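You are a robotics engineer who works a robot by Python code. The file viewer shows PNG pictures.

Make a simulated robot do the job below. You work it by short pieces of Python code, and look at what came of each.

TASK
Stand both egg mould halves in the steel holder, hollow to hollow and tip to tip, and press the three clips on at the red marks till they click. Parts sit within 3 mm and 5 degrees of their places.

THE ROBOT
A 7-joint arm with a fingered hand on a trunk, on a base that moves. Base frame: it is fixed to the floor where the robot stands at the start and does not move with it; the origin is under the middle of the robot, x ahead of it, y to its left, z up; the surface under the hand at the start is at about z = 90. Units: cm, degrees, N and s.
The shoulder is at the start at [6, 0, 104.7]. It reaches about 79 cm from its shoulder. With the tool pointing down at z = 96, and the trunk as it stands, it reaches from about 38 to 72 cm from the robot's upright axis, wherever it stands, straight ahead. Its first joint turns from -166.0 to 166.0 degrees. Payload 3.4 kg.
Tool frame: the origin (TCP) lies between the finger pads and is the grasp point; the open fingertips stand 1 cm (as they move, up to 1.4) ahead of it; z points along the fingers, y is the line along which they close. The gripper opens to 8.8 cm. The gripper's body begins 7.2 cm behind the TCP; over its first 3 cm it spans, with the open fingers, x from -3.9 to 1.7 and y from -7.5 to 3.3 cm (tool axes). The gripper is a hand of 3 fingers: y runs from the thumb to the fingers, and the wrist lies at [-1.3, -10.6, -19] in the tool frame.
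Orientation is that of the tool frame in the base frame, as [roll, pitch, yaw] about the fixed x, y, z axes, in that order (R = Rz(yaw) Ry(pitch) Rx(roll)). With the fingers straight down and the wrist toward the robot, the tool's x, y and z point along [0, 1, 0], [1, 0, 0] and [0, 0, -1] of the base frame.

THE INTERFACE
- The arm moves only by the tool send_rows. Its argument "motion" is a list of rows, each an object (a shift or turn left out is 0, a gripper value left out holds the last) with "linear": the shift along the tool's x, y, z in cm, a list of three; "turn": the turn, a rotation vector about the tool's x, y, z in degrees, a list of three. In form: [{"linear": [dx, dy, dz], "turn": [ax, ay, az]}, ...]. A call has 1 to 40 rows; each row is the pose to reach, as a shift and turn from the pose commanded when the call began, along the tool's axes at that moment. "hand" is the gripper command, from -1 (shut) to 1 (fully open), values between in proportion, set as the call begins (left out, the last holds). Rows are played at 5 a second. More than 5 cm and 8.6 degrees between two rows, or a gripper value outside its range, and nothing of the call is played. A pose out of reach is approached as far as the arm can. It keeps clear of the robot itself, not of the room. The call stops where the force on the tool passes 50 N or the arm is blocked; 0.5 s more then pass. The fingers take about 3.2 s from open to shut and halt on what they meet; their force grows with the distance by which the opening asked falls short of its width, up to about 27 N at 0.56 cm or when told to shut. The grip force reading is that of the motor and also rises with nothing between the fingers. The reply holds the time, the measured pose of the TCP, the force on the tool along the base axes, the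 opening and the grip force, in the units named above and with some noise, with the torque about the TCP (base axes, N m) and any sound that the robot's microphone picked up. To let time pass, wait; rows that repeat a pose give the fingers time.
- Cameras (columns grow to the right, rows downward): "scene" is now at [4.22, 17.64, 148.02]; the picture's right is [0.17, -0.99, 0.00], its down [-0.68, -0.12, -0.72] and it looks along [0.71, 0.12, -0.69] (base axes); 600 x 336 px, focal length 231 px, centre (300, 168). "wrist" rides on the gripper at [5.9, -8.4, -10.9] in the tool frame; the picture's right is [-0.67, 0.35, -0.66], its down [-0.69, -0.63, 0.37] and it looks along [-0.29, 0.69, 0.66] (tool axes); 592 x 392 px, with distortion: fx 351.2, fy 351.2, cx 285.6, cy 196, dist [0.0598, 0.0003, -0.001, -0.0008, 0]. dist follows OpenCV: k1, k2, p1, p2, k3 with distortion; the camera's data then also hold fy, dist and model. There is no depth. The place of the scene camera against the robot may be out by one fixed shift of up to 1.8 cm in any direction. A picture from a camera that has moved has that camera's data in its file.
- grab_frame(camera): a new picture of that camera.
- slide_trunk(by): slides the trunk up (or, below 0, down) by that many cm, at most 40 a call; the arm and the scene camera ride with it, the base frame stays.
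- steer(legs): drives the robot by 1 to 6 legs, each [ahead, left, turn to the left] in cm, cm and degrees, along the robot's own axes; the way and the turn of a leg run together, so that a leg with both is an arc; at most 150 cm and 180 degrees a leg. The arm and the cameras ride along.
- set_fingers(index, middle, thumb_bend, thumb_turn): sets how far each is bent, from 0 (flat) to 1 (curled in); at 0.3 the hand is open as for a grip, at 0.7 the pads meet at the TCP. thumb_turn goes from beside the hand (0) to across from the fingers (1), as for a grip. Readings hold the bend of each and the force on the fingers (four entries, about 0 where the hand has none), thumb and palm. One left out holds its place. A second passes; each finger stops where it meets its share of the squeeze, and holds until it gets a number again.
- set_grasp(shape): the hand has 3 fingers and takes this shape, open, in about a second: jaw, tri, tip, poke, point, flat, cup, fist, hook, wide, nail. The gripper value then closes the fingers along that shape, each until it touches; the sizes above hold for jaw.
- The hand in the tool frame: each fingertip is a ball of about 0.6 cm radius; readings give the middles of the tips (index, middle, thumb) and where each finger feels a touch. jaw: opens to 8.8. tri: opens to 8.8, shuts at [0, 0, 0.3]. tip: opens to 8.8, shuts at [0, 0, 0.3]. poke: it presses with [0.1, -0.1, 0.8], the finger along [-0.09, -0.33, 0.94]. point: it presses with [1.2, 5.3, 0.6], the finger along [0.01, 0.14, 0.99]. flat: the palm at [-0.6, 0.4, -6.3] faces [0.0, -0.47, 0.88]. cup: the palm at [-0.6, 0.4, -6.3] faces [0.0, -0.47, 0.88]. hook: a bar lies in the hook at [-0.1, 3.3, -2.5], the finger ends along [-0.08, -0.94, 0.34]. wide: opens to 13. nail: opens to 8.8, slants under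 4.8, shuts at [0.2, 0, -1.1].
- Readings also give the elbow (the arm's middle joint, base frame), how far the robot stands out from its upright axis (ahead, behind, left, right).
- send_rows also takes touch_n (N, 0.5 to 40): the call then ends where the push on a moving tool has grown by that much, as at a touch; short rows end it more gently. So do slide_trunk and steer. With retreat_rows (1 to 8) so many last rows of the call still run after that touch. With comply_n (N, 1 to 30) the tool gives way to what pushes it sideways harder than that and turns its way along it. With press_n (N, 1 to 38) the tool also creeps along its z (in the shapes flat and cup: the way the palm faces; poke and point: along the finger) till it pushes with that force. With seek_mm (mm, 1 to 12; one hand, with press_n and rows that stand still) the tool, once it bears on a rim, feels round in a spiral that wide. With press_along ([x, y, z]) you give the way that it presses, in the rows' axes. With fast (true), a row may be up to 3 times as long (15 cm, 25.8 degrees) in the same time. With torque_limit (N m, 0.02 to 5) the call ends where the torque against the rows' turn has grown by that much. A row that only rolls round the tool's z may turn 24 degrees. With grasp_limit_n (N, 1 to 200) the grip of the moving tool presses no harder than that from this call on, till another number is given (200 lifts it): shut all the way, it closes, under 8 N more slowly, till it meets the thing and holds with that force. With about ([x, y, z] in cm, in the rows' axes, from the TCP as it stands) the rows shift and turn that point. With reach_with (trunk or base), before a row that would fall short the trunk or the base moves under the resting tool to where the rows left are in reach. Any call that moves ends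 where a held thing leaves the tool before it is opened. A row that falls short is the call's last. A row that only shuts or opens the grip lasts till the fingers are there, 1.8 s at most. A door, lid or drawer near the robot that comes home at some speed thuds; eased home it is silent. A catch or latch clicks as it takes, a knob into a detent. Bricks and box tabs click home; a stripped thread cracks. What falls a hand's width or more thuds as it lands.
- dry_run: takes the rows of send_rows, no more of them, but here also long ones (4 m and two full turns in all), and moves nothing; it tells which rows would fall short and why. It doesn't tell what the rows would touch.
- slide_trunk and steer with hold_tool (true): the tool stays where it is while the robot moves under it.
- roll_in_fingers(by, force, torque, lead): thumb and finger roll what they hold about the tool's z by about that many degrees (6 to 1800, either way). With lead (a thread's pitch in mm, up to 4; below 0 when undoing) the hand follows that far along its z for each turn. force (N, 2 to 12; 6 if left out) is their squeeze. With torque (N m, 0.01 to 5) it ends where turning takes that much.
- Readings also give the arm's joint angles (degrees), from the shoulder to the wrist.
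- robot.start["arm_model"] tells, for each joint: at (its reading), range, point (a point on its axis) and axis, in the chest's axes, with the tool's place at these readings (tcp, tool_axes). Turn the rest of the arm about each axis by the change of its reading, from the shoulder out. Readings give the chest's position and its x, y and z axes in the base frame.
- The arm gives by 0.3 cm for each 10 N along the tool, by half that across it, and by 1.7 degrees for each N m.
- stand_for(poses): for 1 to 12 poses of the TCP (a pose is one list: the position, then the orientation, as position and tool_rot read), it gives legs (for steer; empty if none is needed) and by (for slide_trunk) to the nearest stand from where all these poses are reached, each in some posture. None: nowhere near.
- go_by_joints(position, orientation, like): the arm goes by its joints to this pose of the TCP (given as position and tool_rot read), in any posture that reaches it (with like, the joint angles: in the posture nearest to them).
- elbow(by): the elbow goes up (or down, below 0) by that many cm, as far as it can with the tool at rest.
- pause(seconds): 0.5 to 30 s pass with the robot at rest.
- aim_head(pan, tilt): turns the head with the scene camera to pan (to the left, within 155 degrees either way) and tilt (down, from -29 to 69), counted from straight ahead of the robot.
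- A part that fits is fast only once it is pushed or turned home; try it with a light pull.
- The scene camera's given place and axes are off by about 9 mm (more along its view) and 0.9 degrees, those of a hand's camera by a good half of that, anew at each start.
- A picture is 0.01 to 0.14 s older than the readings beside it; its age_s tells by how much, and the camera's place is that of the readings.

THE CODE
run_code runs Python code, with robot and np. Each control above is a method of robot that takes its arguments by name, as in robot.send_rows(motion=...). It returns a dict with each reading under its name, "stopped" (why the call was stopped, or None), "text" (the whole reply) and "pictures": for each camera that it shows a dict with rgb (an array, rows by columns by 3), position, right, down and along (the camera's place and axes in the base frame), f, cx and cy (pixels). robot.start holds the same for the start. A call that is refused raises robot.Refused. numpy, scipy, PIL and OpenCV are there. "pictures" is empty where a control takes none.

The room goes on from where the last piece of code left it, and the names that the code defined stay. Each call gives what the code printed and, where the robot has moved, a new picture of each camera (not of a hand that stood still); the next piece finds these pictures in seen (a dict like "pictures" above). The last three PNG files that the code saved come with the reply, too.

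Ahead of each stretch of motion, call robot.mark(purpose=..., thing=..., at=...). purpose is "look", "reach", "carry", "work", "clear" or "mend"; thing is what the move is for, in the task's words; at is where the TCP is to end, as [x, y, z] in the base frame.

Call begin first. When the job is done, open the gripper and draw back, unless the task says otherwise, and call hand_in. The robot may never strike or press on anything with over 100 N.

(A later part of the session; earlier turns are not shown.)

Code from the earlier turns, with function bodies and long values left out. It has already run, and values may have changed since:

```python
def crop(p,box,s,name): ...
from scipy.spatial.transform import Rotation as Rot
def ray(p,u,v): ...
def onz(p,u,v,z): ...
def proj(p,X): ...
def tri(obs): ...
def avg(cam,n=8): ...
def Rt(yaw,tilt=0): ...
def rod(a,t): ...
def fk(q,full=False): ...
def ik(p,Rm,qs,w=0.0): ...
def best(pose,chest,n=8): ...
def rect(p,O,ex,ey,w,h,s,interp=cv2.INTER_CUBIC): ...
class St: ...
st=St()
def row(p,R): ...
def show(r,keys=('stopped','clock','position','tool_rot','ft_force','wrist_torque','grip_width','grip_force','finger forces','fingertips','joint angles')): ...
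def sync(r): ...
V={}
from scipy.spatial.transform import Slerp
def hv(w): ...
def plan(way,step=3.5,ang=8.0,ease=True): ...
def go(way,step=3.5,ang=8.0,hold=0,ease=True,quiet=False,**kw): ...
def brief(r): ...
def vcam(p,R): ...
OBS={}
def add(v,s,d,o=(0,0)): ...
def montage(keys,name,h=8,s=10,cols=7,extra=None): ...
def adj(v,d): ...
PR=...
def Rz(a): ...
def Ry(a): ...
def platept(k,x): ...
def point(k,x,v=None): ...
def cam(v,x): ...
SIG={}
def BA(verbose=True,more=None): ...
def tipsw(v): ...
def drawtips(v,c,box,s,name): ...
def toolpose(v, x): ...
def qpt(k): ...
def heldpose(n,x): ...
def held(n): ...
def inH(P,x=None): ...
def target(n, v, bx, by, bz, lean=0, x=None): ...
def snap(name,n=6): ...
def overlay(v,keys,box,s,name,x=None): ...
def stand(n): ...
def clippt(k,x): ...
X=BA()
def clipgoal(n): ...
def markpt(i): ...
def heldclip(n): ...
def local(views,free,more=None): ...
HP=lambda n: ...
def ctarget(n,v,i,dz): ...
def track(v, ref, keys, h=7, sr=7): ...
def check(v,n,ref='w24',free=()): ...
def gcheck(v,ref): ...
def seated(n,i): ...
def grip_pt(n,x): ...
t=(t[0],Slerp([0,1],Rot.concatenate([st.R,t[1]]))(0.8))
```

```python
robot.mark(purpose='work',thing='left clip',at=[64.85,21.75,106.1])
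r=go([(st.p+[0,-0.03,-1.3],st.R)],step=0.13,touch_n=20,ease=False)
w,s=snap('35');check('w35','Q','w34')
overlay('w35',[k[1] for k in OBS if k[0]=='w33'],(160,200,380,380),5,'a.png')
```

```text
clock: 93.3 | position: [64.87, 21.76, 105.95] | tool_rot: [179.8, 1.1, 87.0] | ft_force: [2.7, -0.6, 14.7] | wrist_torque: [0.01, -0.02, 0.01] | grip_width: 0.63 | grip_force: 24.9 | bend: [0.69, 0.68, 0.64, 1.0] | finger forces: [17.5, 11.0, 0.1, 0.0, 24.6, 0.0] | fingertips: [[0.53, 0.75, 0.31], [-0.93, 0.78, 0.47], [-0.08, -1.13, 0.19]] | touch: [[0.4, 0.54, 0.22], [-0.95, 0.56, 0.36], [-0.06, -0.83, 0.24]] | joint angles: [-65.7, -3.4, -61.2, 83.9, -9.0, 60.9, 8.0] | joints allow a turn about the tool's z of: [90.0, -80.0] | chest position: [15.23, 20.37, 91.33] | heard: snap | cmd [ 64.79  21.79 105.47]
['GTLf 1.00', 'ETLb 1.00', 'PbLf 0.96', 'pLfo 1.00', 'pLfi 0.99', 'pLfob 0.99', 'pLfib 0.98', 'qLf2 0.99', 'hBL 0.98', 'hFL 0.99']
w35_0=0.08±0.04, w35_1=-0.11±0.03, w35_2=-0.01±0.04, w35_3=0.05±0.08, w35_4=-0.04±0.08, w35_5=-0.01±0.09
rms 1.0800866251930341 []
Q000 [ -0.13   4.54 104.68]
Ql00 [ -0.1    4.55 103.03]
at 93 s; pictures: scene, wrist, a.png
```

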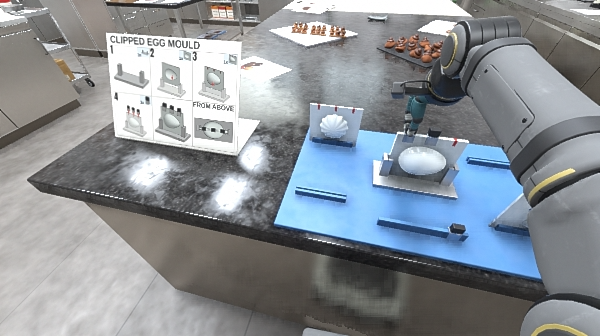

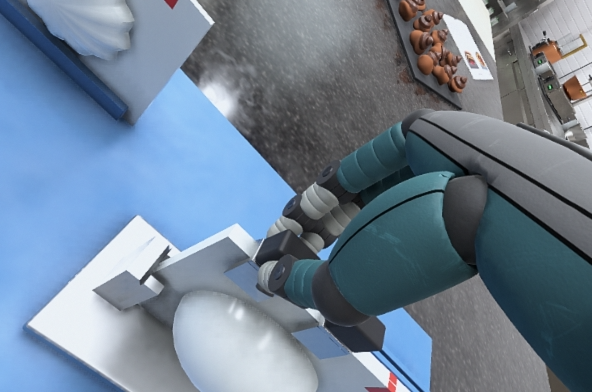

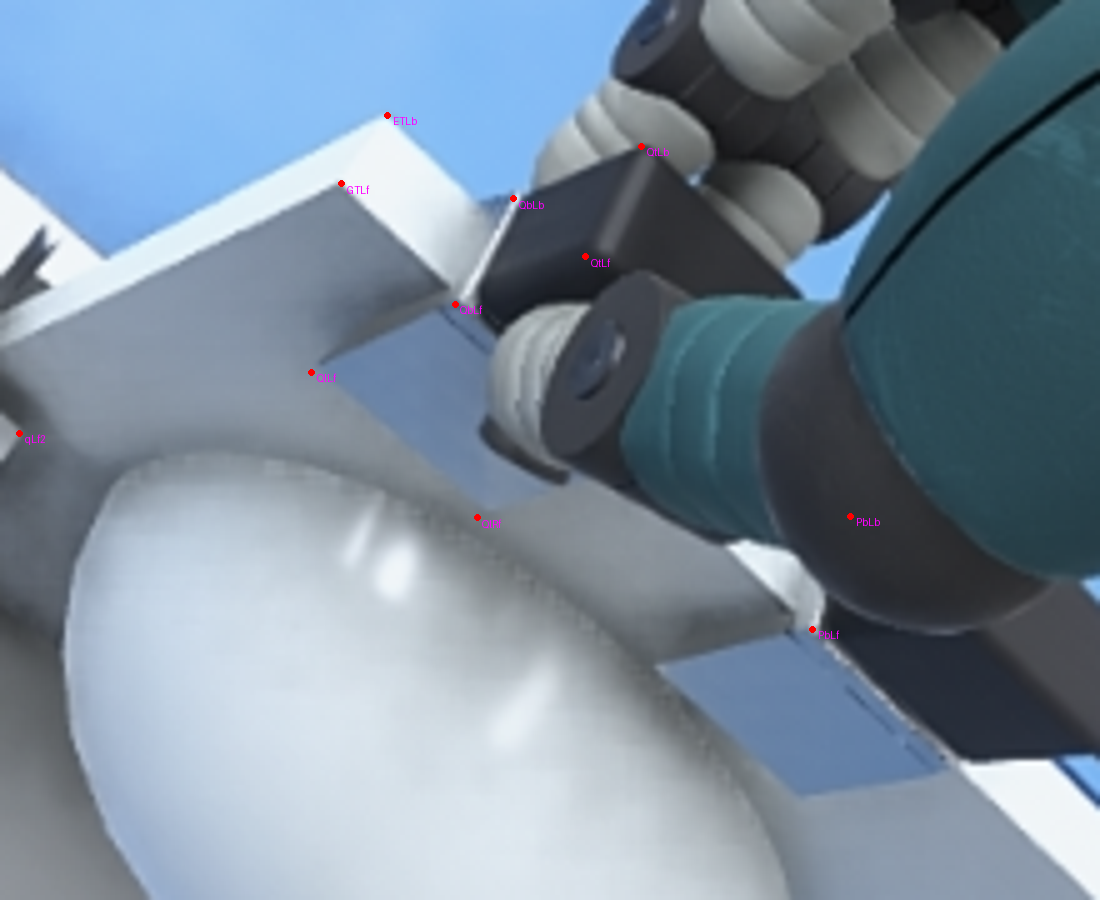

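```python
robot.mark(purpose='clear',thing='left clip',at=[64.8,21.8,109.2])
r=go([(st.p+[0,0,0.5],st.R)],step=0.3,ease=False,hand=hv(3.2),hold=5)
r=go([(st.p+[0,0,3.3],st.R)],step=1.6)
w,s=snap('36');crop(w,(0,120,400,392),3,'a.png')
goal=clipgoal('3')
robot.mark(purpose='reach',thing='right clip',at=goal.round(1).tolist())
r=go([([58.5,18.5,109.5],Rt(86.6)),([51.3,13,105],Rt(86.6)),(goal+[0,-.05,2.6],Rt(86.7))],step=2.8)
w,s=snap('37')
CKS=[k[1] for k in OBS if k[0]=='w20' and k[1][0] in'3Khp']
track('w37','w20',CKS);local(['w37'],[]);overlay('w37',CKS,(0,0,592,392),2,'b.png');print(toolpose('w37',X)[0],goal)
```

```text
clock: 94.7 | position: [64.69, 21.7, 105.82] | tool_rot: [-179.8, 1.2, 87.0] | ft_force: [0.2, 0.3, -0.7] | mean force: [0.68, 0.05, 0.47] | wrist_torque: [-0.04, 0.01, 0.01] | grip_width: 3.29 | grip_force: 0.0 | bend: [0.55, 0.55, 0.54, 1.0] | finger forces: [0.0, 0.1, 0.0, 0.0, 0.0, 0.0] | fingertips: [[0.47, 2.15, 0.28], [-0.83, 2.15, 0.36], [-0.02, -2.29, 0.21]] | joint angles: [-65.6, -3.6, -61.0, 84.0, -9.2, 61.4, 8.1] | joints allow a turn about the tool's z of: [90.0, -80.0] | chest position: [15.26, 20.37, 91.31] | cmd [ 64.79  21.79 105.97]
clock: 96.0 | position: [64.66, 21.76, 109.22] | tool_rot: [-179.8, 1.2, 87.0] | ft_force: [-0.1, -0.2, 0.3] | wrist_torque: [0.01, -0.02, 0.02] | grip_width: 3.31 | grip_force: 0.1 | bend: [0.55, 0.55, 0.54, 1.0] | finger forces: [0.0, 0.1, 0.0, 0.0, 0.0, 0.0] | fingertips: [[0.43, 2.22, 0.33], [-0.83, 2.15, 0.36], [-0.02, -2.29, 0.21]] | joint angles: [-63.2, 1.7, -63.2, 74.9, -1.8, 67.7, 3.4] | joints allow a turn about the tool's z of: [80.0, -70.0] | chest position: [15.26, 20.38, 91.31] | cmd [ 64.79  21.79 109.27]
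clock: 98.8 | position: [49.5, 11.8, 97.42] | tool_rot: [179.7, 0.2, 86.8] | ft_force: [-1.1, 0.5, -1.1] | wrist_torque: [0.0, 0.0, 0.02] | grip_width: 3.31 | grip_force: 0.1 | bend: [0.55, 0.55, 0.54, 1.0] | finger forces: [0.1, 0.0, 0.0, 0.1, 0.0, 0.0] | fingertips: [[0.43, 2.22, 0.33], [-0.83, 2.15, 0.36], [-0.02, -2.29, 0.21]] | joint angles: [-44.4, -53.3, -38.7, 126.8, -42.2, 62.7, 19.2] | joints allow a turn about the tool's z of: [0.0, -130.0] | chest position: [15.22, 20.34, 91.3] | cmd [49.27 11.89 97.35]
['3lLf 0.95', '3lRf 0.95', '3bLf 0.88', '3bRf 0.62', '3tLf 0.87', '3tRf 0.32', '3tRb 0.43', 'KtRf 0.33', 'KbRf 0.97', 'pLfib 0.89']
w37_0=-0.10±0.05, w37_1=-0.04±0.04, w37_2=-0.01±0.07, w37_3=-0.03±0.09, w37_4=0.04±0.10, w37_5=-0.02±0.10
rms 0.5766355958805616 []
[49.32 11.66 97.42] [49.27 11.94 94.75]
at 99 s; pictures: scene, wrist, a.png, b.png
```

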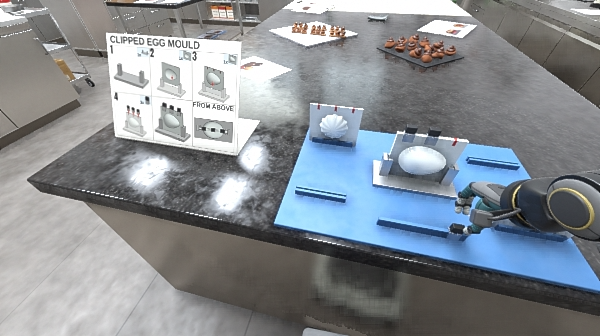

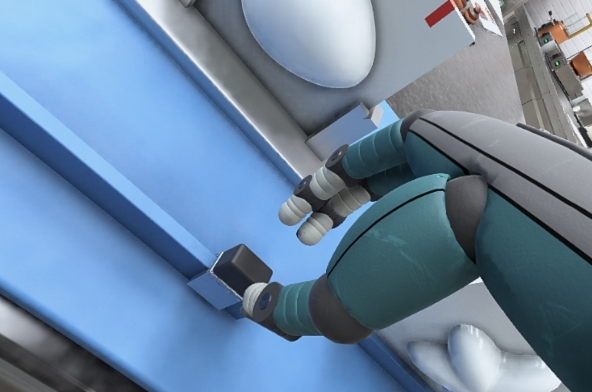

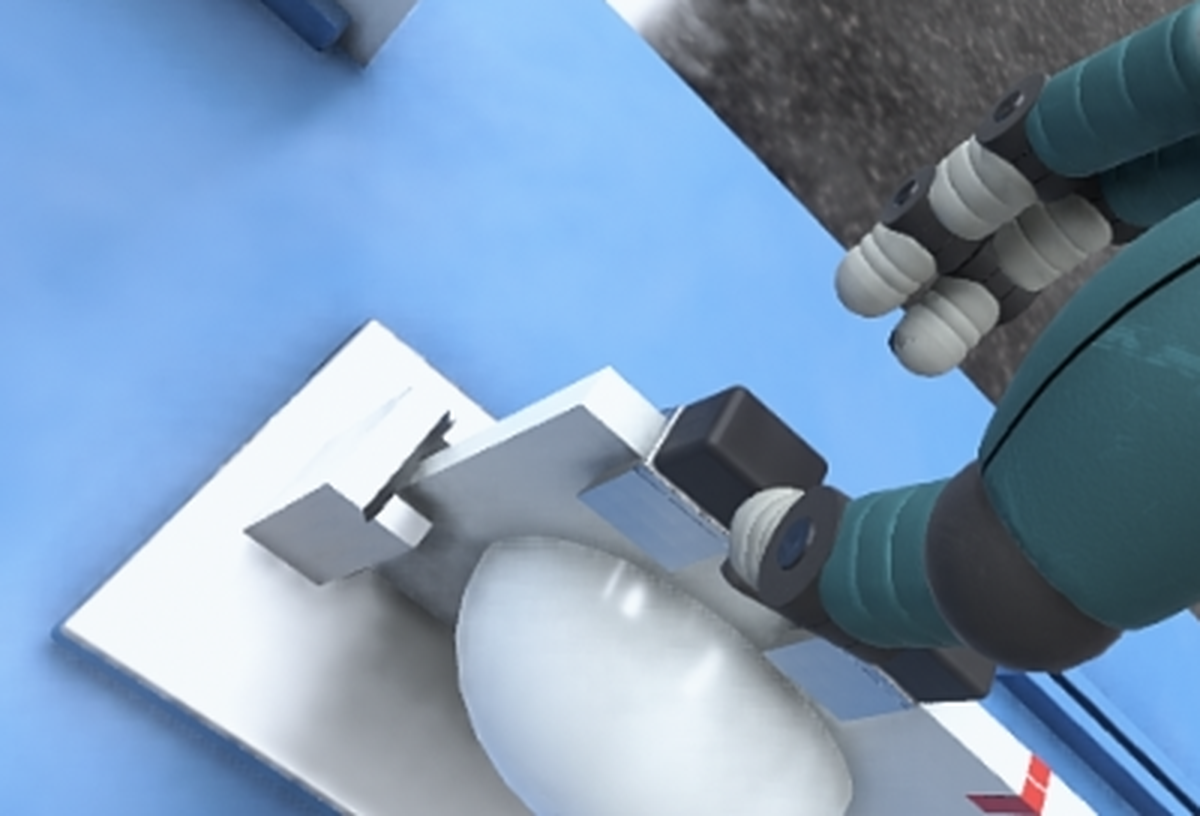

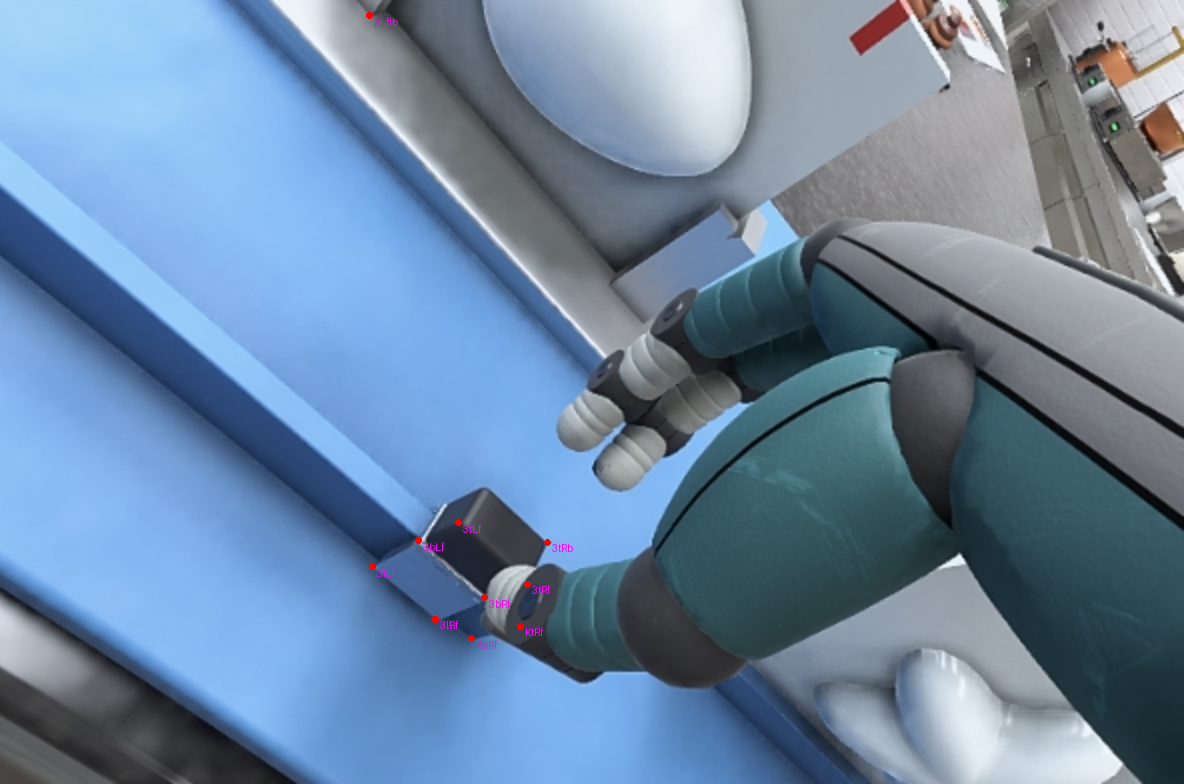

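```python
p,R=toolpose('w37',X)
r=go([(st.p+(goal-p)*[1,0.8,1]+[0,0,-.05],st.R)],step=1.3)
r=robot.send_rows(motion=[{}]*2,hand=-1,grasp_limit_n=25);st.r=r;brief(r)
w,s=snap('38');crop(w,(150,150,400,360),4,'a.png')
m=markpt(3);print(m)
if r['finger forces'][4]>15 and 0.4<r['grip_width']<1.0 and min(r['finger forces'][:2])>4:
    robot.mark(purpose='carry',thing='right clip',at=(m+[0,.22,1.3]).round(1).tolist())
    r=go([(st.p+[0,0,2.6],st.R)],step=1.0)
    r=go([([52.6,12.1,106],st.R),([60.1,12.3,110],st.R),(m+[0.0,0.2,3.5],Rt(86.7))],step=2.8,hold=3)
    w,s=snap('39');crop(w,(0,0,592,392),2,'b.png');crop(w,(190,200,330,330),8,'c.png')
```

```text
clock: 100.3 | position: [49.27, 11.83, 94.7] | tool_rot: [179.7, 0.2, 86.8] | ft_force: [0.0, 0.4, -0.7] | wrist_torque: [-0.01, 0.01, -0.01] | grip_width: 3.31 | grip_force: 0.0 | bend: [0.55, 0.55, 0.54, 1.0] | finger forces: [0.1, 0.0, 0.0, 0.0, 0.0, 0.1] | fingertips: [[0.43, 2.22, 0.33], [-0.83, 2.15, 0.36], [-0.02, -2.29, 0.21]] | joint angles: [-44.6, -55.5, -40.9, 132.2, -45.8, 59.6, 21.6] | joints allow a turn about the tool's z of: [0.0, -140.0] | chest position: [15.22, 20.34, 91.32] | cmd [49.22 12.11 94.62]
clock: 102.2 | position: [49.35, 11.85, 94.65] | tool_rot: [179.7, 0.3, 86.8] | ft_force: [1.7, 0.0, -0.3] | mean force: [0.6, 0.03, -0.06] | wrist_torque: [-0.01, -0.03, 0.03] | grip_width: 0.59 | grip_force: 25.8 | bend: [0.68, 0.68, 0.65, 1.0] | finger forces: [15.5, 9.5, 0.0, 0.0, 23.2, 0.0] | fingertips: [[0.49, 0.77, 0.33], [-0.81, 0.77, 0.26], [-0.04, -1.12, 0.14]] | touch: [[0.5, 0.48, 0.25], [-0.85, 0.48, 0.37], [-0.01, -0.84, 0.19]] | joint angles: [-44.6, -55.4, -41.0, 132.2, -45.9, 59.5, 21.6] | joints allow a turn about the tool's z of: [0.0, -140.0] | chest position: [15.24, 20.34, 91.32] | cmd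 [49.22 12.11 94.62]
[ 64.18  12.2  104.83]
clock: 103.5 | position: [49.03, 11.87, 97.12] | tool_rot: [179.7, 0.3, 86.8] | ft_force: [-0.2, -0.2, 0.2] | wrist_torque: [-0.02, 0.02, -0.03] | grip_width: 0.52 | grip_force: 24.6 | bend: [0.68, 0.68, 0.65, 1.0] | finger forces: [15.3, 9.2, 0.0, 0.0, 24.2, 0.0] | fingertips: [[0.49, 0.77, 0.33], [-0.8, 0.79, 0.43], [-0.04, -1.12, 0.14]] | touch: [[0.48, 0.53, 0.3], [-0.75, 0.54, 0.31], [0.02, -0.79, 0.17]] | joint angles: [-45.1, -54.6, -38.6, 127.9, -43.4, 63.3, 20.5] | joints allow a turn about the tool's z of: [0.0, -130.0] | chest position: [15.22, 20.34, 91.32] | cmd [49.22 12.11 97.22]
clock: 105.9 | position: [64.22, 12.24, 108.39] | tool_rot: [179.8, 0.3, 86.8] | ft_force: [0.9, 0.1, -0.2] | mean force: [0.78, -0.43, -0.58] | wrist_torque: [-0.01, 0.03, 0.0] | grip_width: 0.52 | grip_force: 24.9 | bend: [0.68, 0.68, 0.65, 1.0] | finger forces: [15.5, 8.6, 0.1, 0.0, 24.1, 0.1] | fingertips: [[0.49, 0.77, 0.33], [-0.76, 0.8, 0.33], [0.14, -1.11, 0.2]] | touch: [[0.58, 0.48, 0.25], [-0.72, 0.51, 0.28], [0.15, -0.76, 0.19]] | joint angles: [-90.4, -23.2, -79.9, 76.4, -28.7, 69.6, 7.6] | joints allow a turn about the tool's z of: [90.0, -70.0] | chest position: [15.26, 20.35, 91.3] | cmd [ 64.18  12.4  108.33]
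at 106 s; pictures: scene, wrist, a.png, b.png, c.png
```

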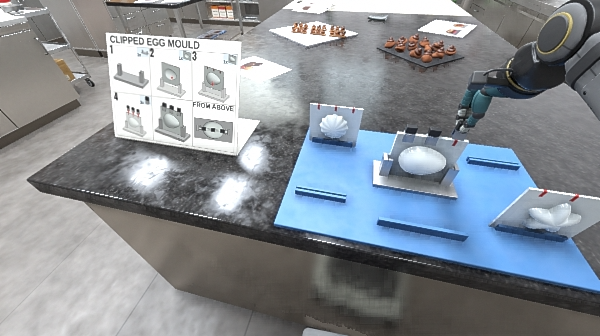

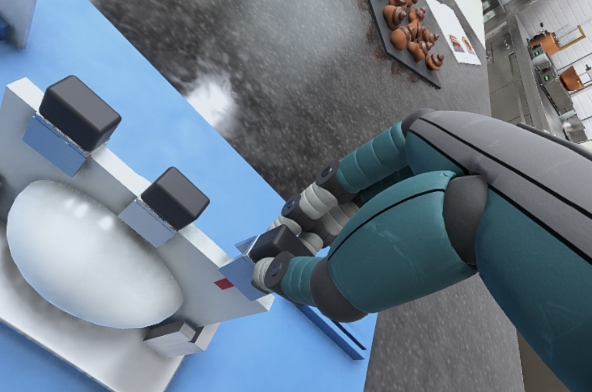

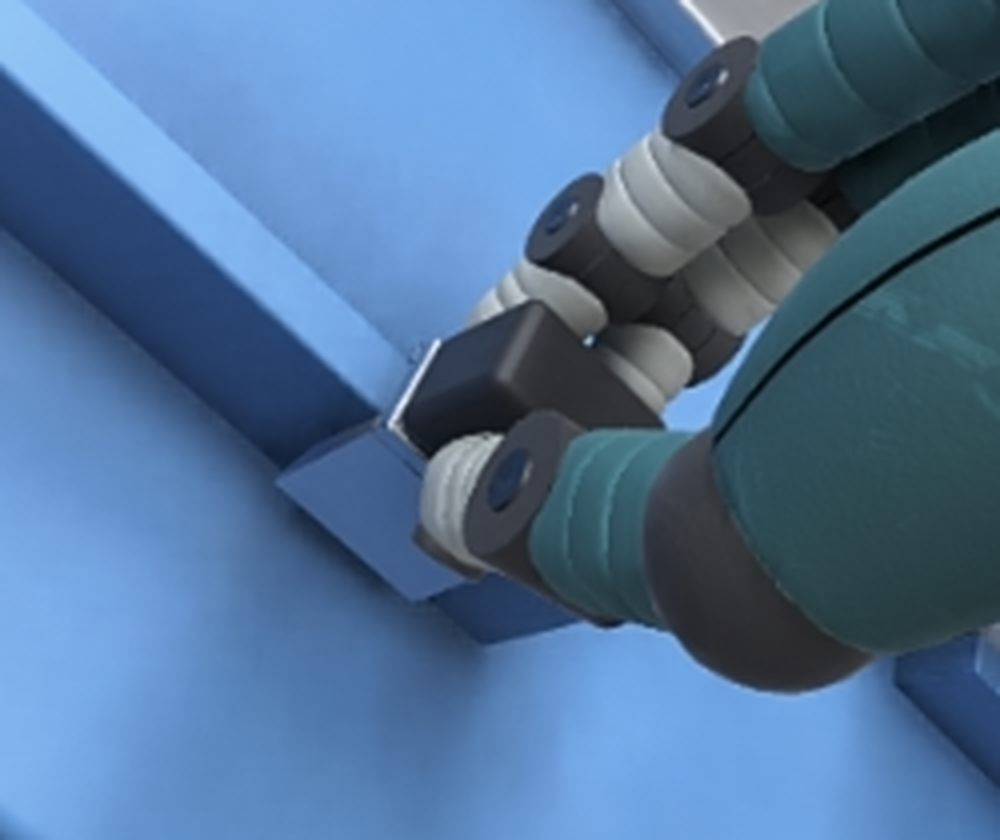

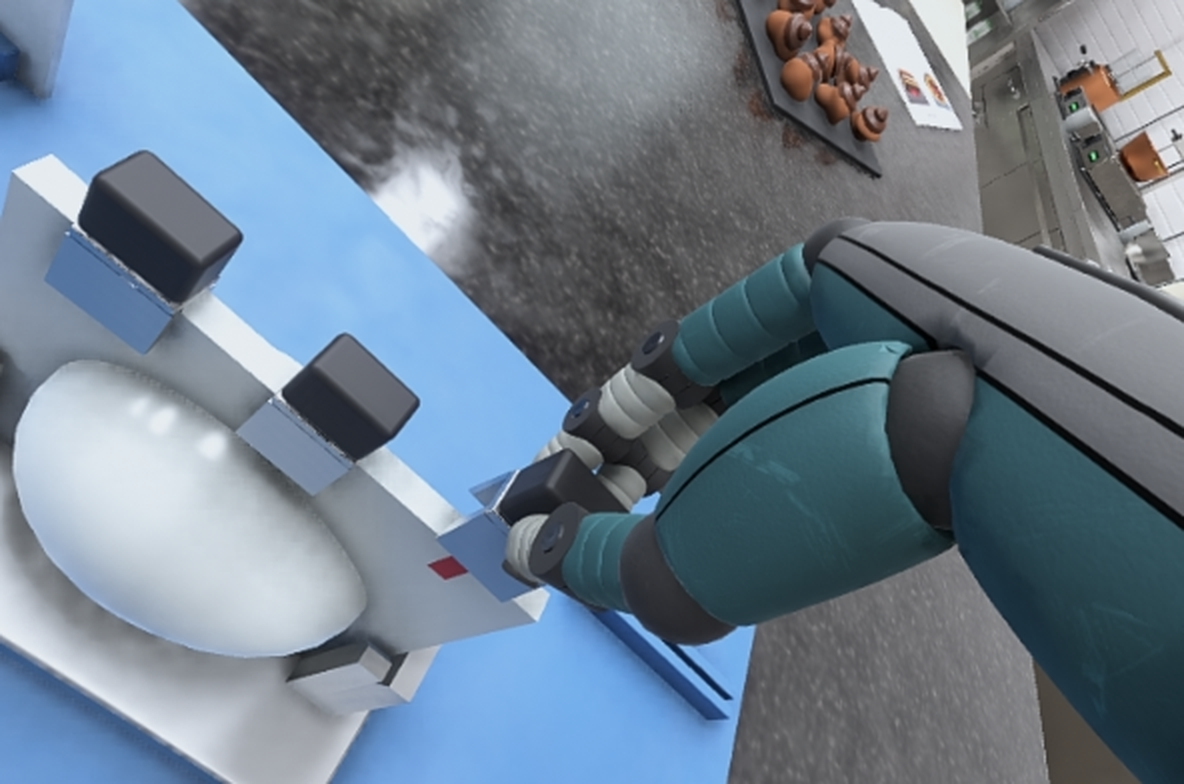

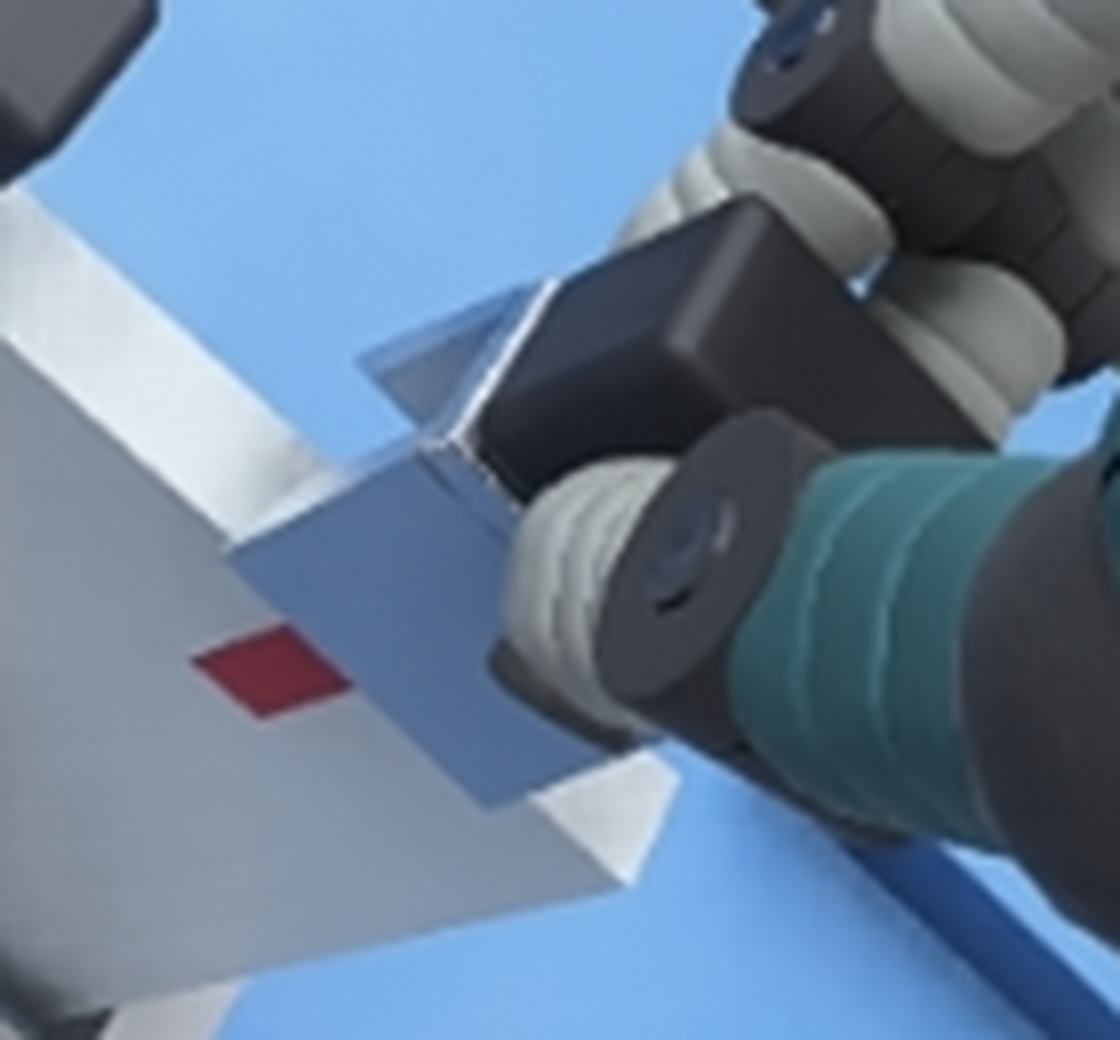

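```python
heldclip('S');heldclip('U');seated('Z',1)
add('w39',8,{'UlLf':(223,554),'UlRf':(487,813),'UlLb':(353,361),'UbLf':(451,439),'UbLb':(555,278),'UtLf':(672,348),'UtLb':(757,183),'GTRf':(630,886),'ETRb':(681,777)},(190,200))
add('w38',4,{'SlLf':(275,484),'SlRf':(413,603),'SbLf':(390,423),'SbLb':(439,339),'StLf':(498,377),'StLb':(540,293),'KbRf':(483,646)},(150,150))
add('w39',2,{'GTLf':(12,173),'ETLb':(52,153),'ZlLf':(44,281),'ZlRf':(144,354),'ZbLf':(74,225),'ZbRf':(178,310),'PlLf':(235,432),'PlRf':(312,495),'PbLf':(277,396),'PbRf':(354,464),'pRfib':(286,681),'qRf1':(366,640),'qRf3':(359,662),'pRfi':(391,686),'pRfo':(409,702)})
for k in OBS:
    if k[1][:2] in('St','Ut'): SIG[k]=1.2
PR.update(Gx=(X['Gx'],.06),Ex=(X['Ex'],.06),Gy=(X['Gy'],.05),Ey=(X['Ey'],.05))
local(['w38','w39'],HP('S')+HP('U')+HP('Z')+HP('P')+['Gx','Ex','Gy','Ey'],lambda x:np.r_[(point('S000',x,'w38')-point('3000',x))/0.05,(grip_pt('S',x)-grip_pt('U',x))/0.04])
for k in('U000','Ul00','Ut00','UlLf','UlRf','UlLb','UlRb'): print(k,inH(point(k,X,'w39')))
print(inH(markpt(3)))
montage([k for k in OBS if k[0] in('w39',)],'c.png')
t=ctarget('U','w39',3,1.9);print(st.p,t[0],t[1].as_euler('xyz',degrees=True))
```

```text
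Sp0=-0.08±0.03, Sp1=-0.04±0.04, Sp2=1.34±0.06, Sq0=0.64±0.75, Sq1=0.54±0.60, Sq2=0.37±0.90, Up0=-0.04±0.03, Up1=-0.07±0.04, Up2=1.37±0.06, Uq0=1.89±0.68, Uq1=1.23±0.53, Uq2=2.16±0.82, Zp0=0.01±0.04, Zp1=-0.00±0.03, Zp2=0.02±0.07, Zq0=0.49±0.66, Zq1=-1.45±0.78, Zq2=2.28±0.77, Pp0=0.02±0.04, Pp1=0.01±0.03, Pp2=-0.01±0.08, Pq0=0.49±0.81, Pq1=-1.74±0.87, Pq2=0.05±0.90, Gx=64.23±0.03, Ex=64.66±0.03, Gy=16.81±0.02, Ey=16.79±0.03, w38_0=0.04±0.04, w38_1=-0.09±0.05, w38_2=0.05±0.06, w38_3=-0.04±0.10, w38_4=-0.02±0.10, w38_5=-0.01±0.10, w39_0=-0.06±0.04, w39_1=-0.03±0.04, w39_2=-0.03±0.03, w39_3=0.04±0.08, w39_4=0.08±0.09, w39_5=-0.10±0.09
rms 0.6784988257270709 [(('w39', 'UlLf'), [-0.4, 2.1])]
U000 [ -0.16  -4.64 106.91]
Ul00 [ -0.21  -4.61 105.27]
Ut00 [ -0.1   -4.68 108.93]
UlLf [ -1.01  -3.5  105.32]
UlRf [ -1.08  -5.67 105.28]
UlLb [  0.66  -3.55 105.26]
UlRb [  0.59  -5.73 105.23]
[ -0.16  -4.62 104.83]
[ 64.18  12.4  108.33] [ 64.13  12.45 108.15] [178.26   1.06  88.48]
at 106 s; pictures: c.png
```

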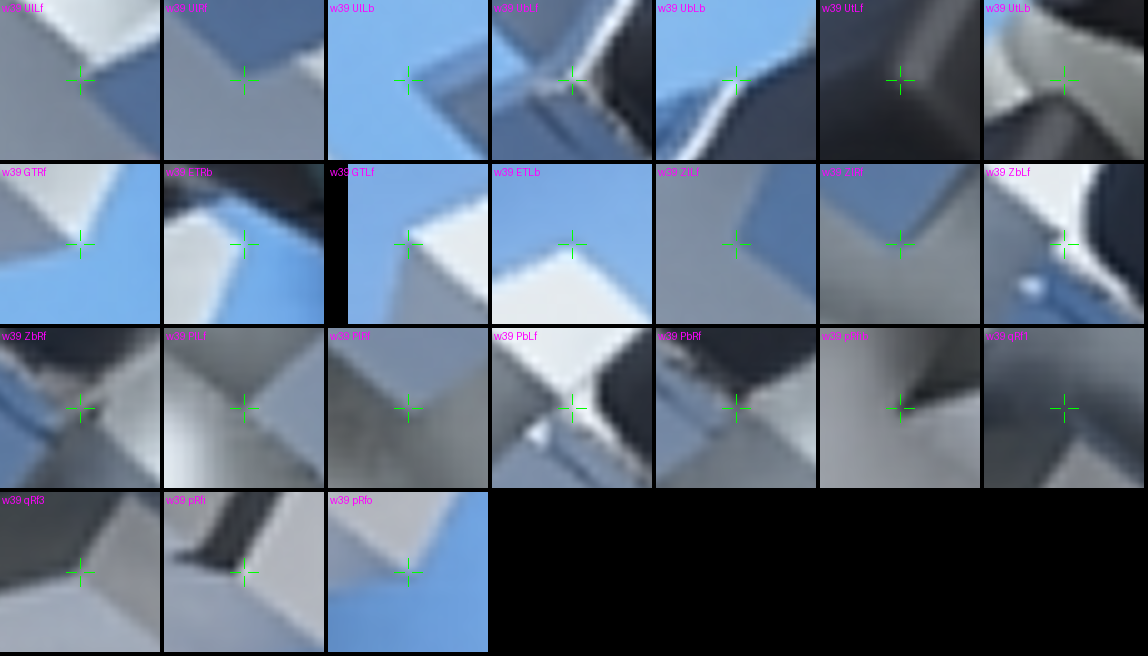

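```python
t1=ctarget('U','w39',3,1.7);t2=ctarget('U','w39',3,0.7);Rh=Slerp([0,1],Rot.concatenate([st.R,t1[1]]))(0.5)
r=go([(t1[0]+[.02,0,0],Rh),(t2[0]+[.02,0,0],Rh)],step=0.3,ang=1.5,touch_n=7,hold=2)
w,s=snap('40')
MK=[k[1] for k in OBS if k[0]=='w39' and k[1][0]!='U']
check('w40','U','w39');print(inH(markpt(3)))
overlay('w40',[k[1] for k in OBS if k[0]=='w39'],(110,170,340,370),5,'a.png')
```

```text
clock: 108.0 | position: [64.23, 12.37, 106.89] | tool_rot: [178.7, 0.6, 87.7] | ft_force: [1.1, -2.0, -0.5] | mean force: [1.24, -0.07, 0.37] | wrist_torque: [-0.01, -0.01, 0.0] | grip_width: 0.52 | grip_force: 25.5 | bend: [0.68, 0.68, 0.65, 1.0] | finger forces: [15.5, 9.8, 0.1, 0.0, 23.9, 0.0] | fingertips: [[0.49, 0.77, 0.33], [-0.76, 0.8, 0.33], [0.14, -1.11, 0.2]] | touch: [[0.45, 0.51, 0.36], [-0.78, 0.54, 0.3], [0.15, -0.84, 0.15]] | joint angles: [-85.4, -23.8, -75.8, 81.4, -29.2, 65.7, 7.5] | joints allow a turn about the tool's z of: [100.0, -80.0] | chest position: [15.28, 20.35, 91.3] | cmd [ 64.15  12.45 106.95]
['GTRf 0.80', 'ETRb 0.72', 'GTLf 0.98', 'ETLb 0.99', 'ZlLf 0.99', 'ZlRf 0.94', 'ZbLf 0.96', 'ZbRf 0.88', 'PlLf 0.91', 'PlRf 0.95', 'PbLf 0.96', 'PbRf 0.95', 'pRfib 0.99', 'qRf1 0.99', 'qRf3 1.00', 'pRfi 0.99', 'pRfo 0.98']
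w40_0=0.06±0.03, w40_1=-0.04±0.03, w40_2=-0.04±0.03, w40_3=0.04±0.08, w40_4=0.06±0.09, w40_5=-0.16±0.08
rms 0.7879159352093064 []
U000 [ -0.16  -4.64 105.64]
Ul00 [ -0.18  -4.62 103.99]
[ -0.16  -4.62 104.83]
at 108 s; pictures: scene, wrist, a.png
```

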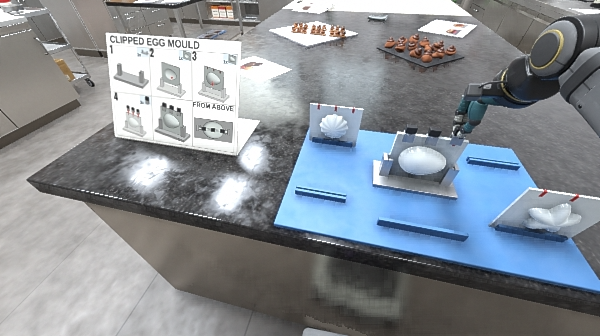

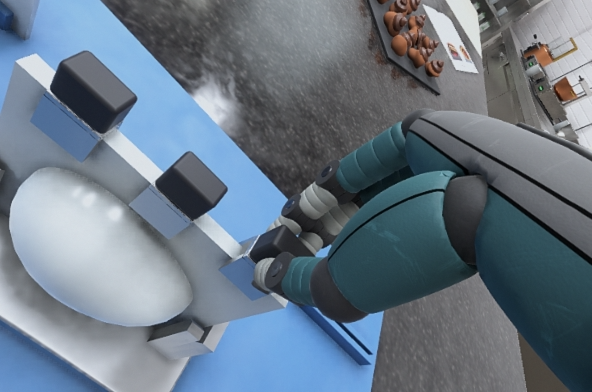

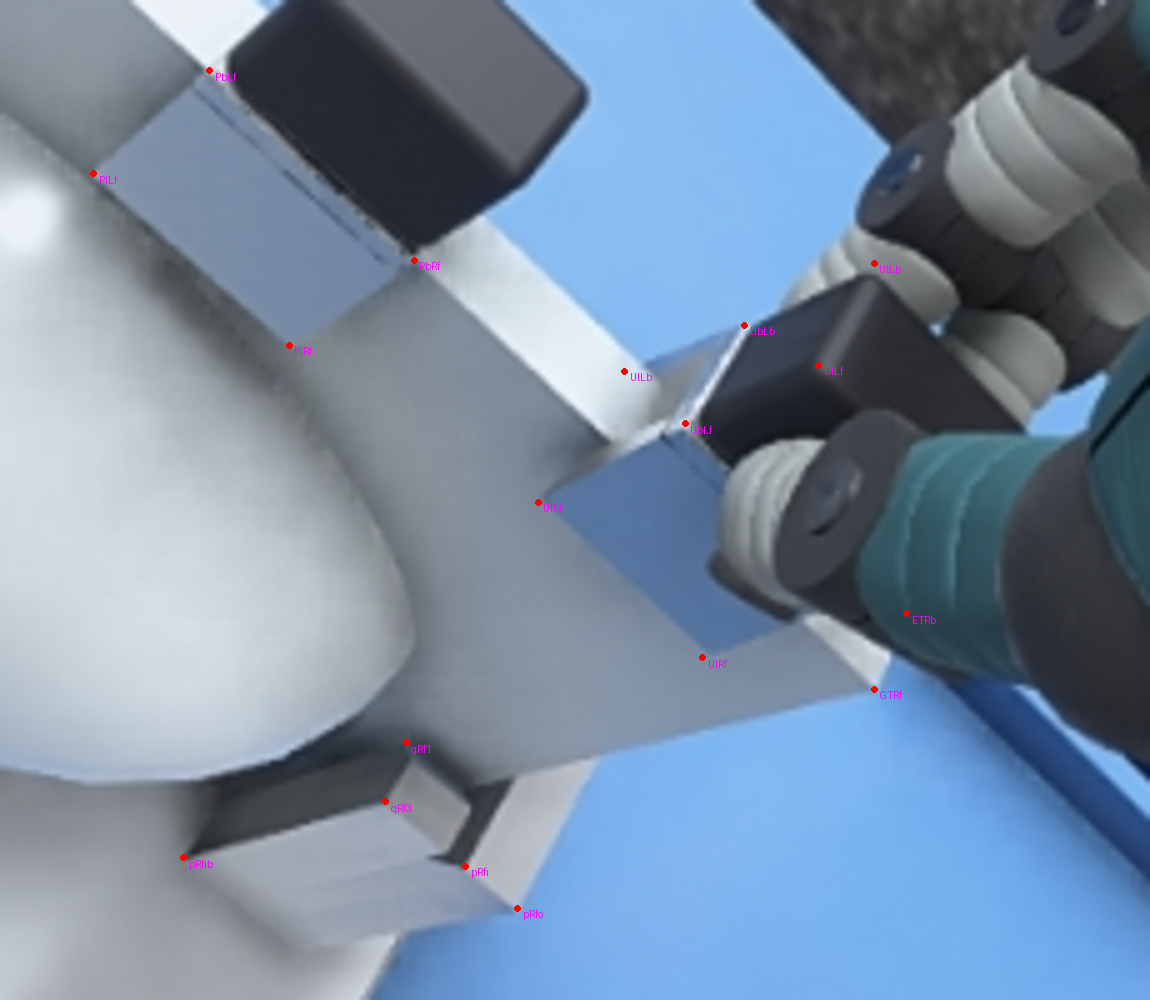

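```python
robot.mark(purpose='work',thing='right clip',at=[64.2,12.37,106.0])
r=go([(st.p+[0,0,-1.42],st.R)],step=0.13,touch_n=20,ease=False)
w,s=snap('41');check('w41','U','w40')
overlay('w41',[k[1] for k in OBS if k[0]=='w39'],(110,170,340,370),5,'a.png')
```

```text
clock: 110.5 | position: [64.2, 12.32, 106.09] | tool_rot: [178.5, 0.6, 87.7] | ft_force: [2.9, -1.2, 10.1] | wrist_torque: [0.03, -0.01, 0.01] | grip_width: 0.51 | grip_force: 24.4 | bend: [0.68, 0.68, 0.65, 1.0] | finger forces: [16.6, 12.0, 0.1, 0.1, 24.5, 0.1] | fingertips: [[0.49, 0.77, 0.33], [-0.75, 0.71, 0.32], [0.14, -1.11, 0.2]] | touch: [[0.49, 0.49, 0.28], [-0.6, 0.47, 0.28], [0.03, -0.81, 0.16]] | joint angles: [-84.2, -25.0, -74.4, 84.0, -30.8, 64.0, 8.8] | joints allow a turn about the tool's z of: [110.0, -80.0] | chest position: [15.25, 20.34, 91.29] | heard: snap | cmd [ 64.15  12.45 105.53]
['GTLf 0.95', 'ETLb 0.99', 'ZlLf 0.99', 'ZlRf 0.96', 'ZbLf 0.98', 'PlRf 0.99', 'PbLf 0.97', 'PbRf 0.96', 'pRfib 0.99', 'qRf1 0.97', 'qRf3 0.99', 'pRfi 0.99', 'pRfo 0.99']
w41_0=-0.02±0.03, w41_1=-0.04±0.03, w41_2=-0.00±0.02, w41_3=0.03±0.07, w41_4=0.09±0.09, w41_5=-0.20±0.09
rms 0.8328597216540313 []
U000 [ -0.13  -4.65 104.67]
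Ul00 [ -0.15  -4.63 103.03]
at 110 s; pictures: scene, wrist, a.png
```

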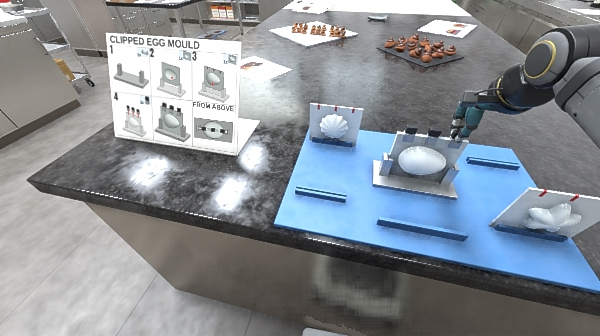

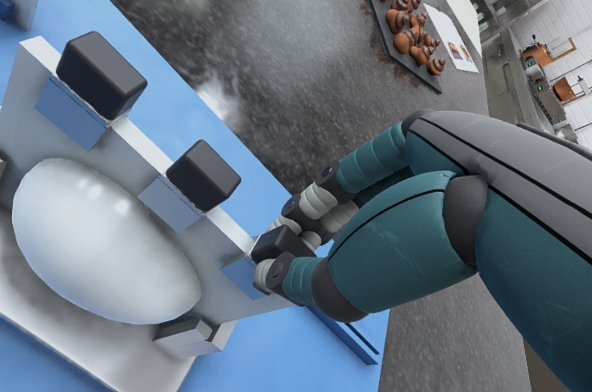

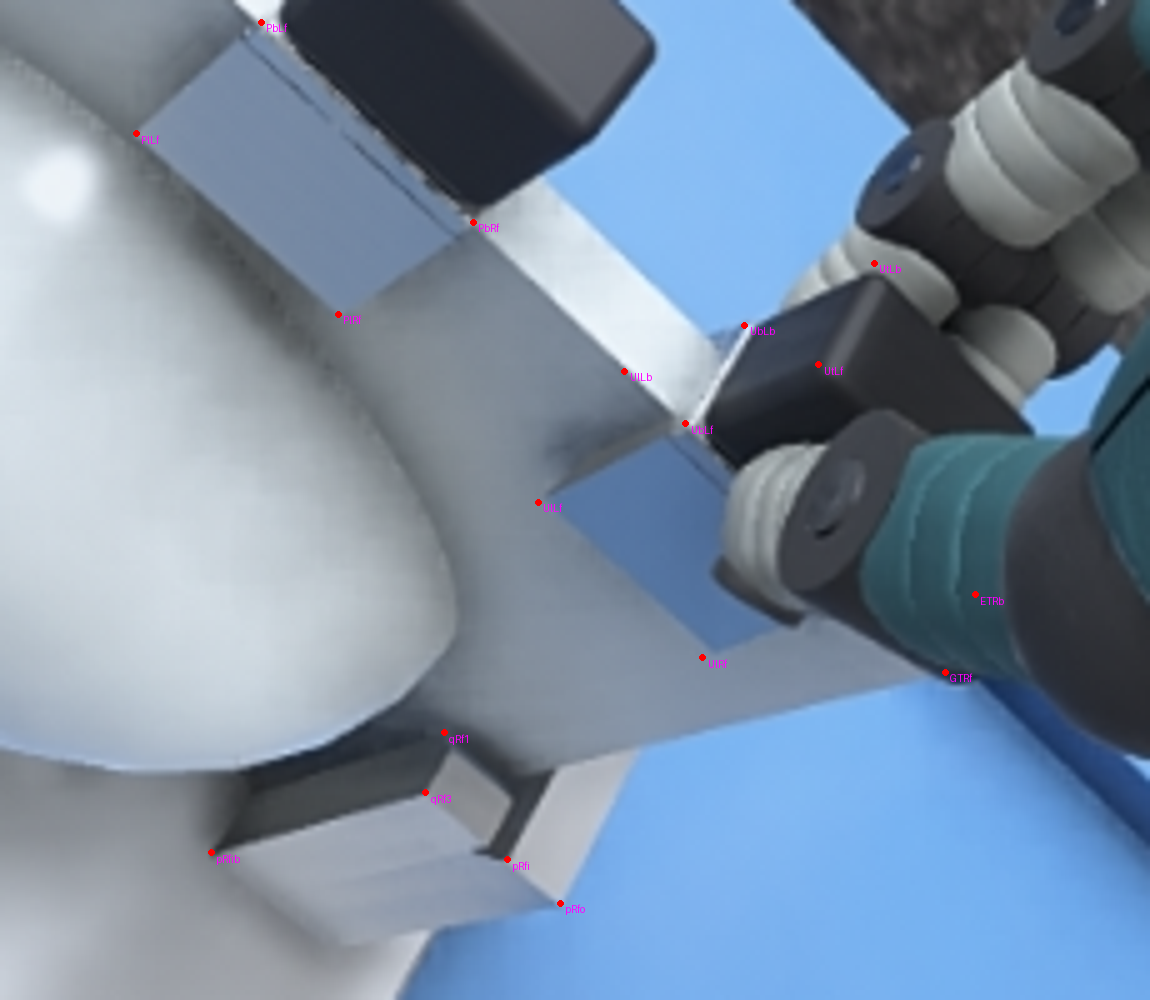

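```python
robot.mark(purpose='clear',thing='right clip',at=[55,12,117])
r=go([(st.p+[0,0,0.5],st.R)],step=0.3,ease=False,hand=hv(3.5),hold=5)
r=go([(st.p+[0,0,4],st.R),([61,12.3,114.5],Rt(87)),([55,12,117],Rt(87))],step=2.2,hand=1,hold=3)
w,s=snap('42');crop(w,(0,60,330,392),3.5,'a.png');crop(s,(360,110,490,210),9,'b.png')
```

```text
clock: 111.9 | position: [64.31, 12.37, 106.12] | tool_rot: [178.8, 0.6, 87.7] | ft_force: [0.0, 1.2, 0.1] | mean force: [0.0, -0.06, 0.12] | wrist_torque: [0.02, -0.01, -0.02] | grip_width: 3.25 | grip_force: 0.0 | bend: [0.53, 0.54, 0.55, 1.0] | finger forces: [0.0, 0.0, 0.0, 0.0, 0.0, 0.1] | fingertips: [[0.46, 2.41, 0.39], [-0.98, 2.42, 0.49], [-0.02, -2.41, 0.23]] | joint angles: [-84.7, -24.8, -74.7, 83.5, -30.6, 64.5, 8.8] | joints allow a turn about the tool's z of: [100.0, -80.0] | chest position: [15.26, 20.35, 91.28] | cmd [ 64.15  12.45 106.03]
clock: 114.4 | position: [55.09, 12.21, 117.07] | tool_rot: [179.7, 0.0, 87.4] | ft_force: [0.7, 0.1, -0.6] | mean force: [-0.23, 0.14, -0.27] | wrist_torque: [0.01, -0.02, 0.03] | grip_width: 8.21 | grip_force: 0.0 | bend: [0.3, 0.3, 0.35, 0.97] | finger forces: [0.1, 0.0, 0.0, 0.0, 0.0, 0.0] | fingertips: [[0.44, 4.97, 0.21], [-0.92, 5.06, 0.35], [0.02, -4.99, 0.11]] | joint angles: [-68.9, -24.8, -53.3, 68.3, -28.2, 87.5, 5.8] | joints allow a turn about the tool's z of: [90.0, -60.0] | chest position: [15.25, 20.35, 91.28] | cmd [ 55.  12. 117.]
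at 115 s; pictures: scene, wrist, a.png, b.png
```

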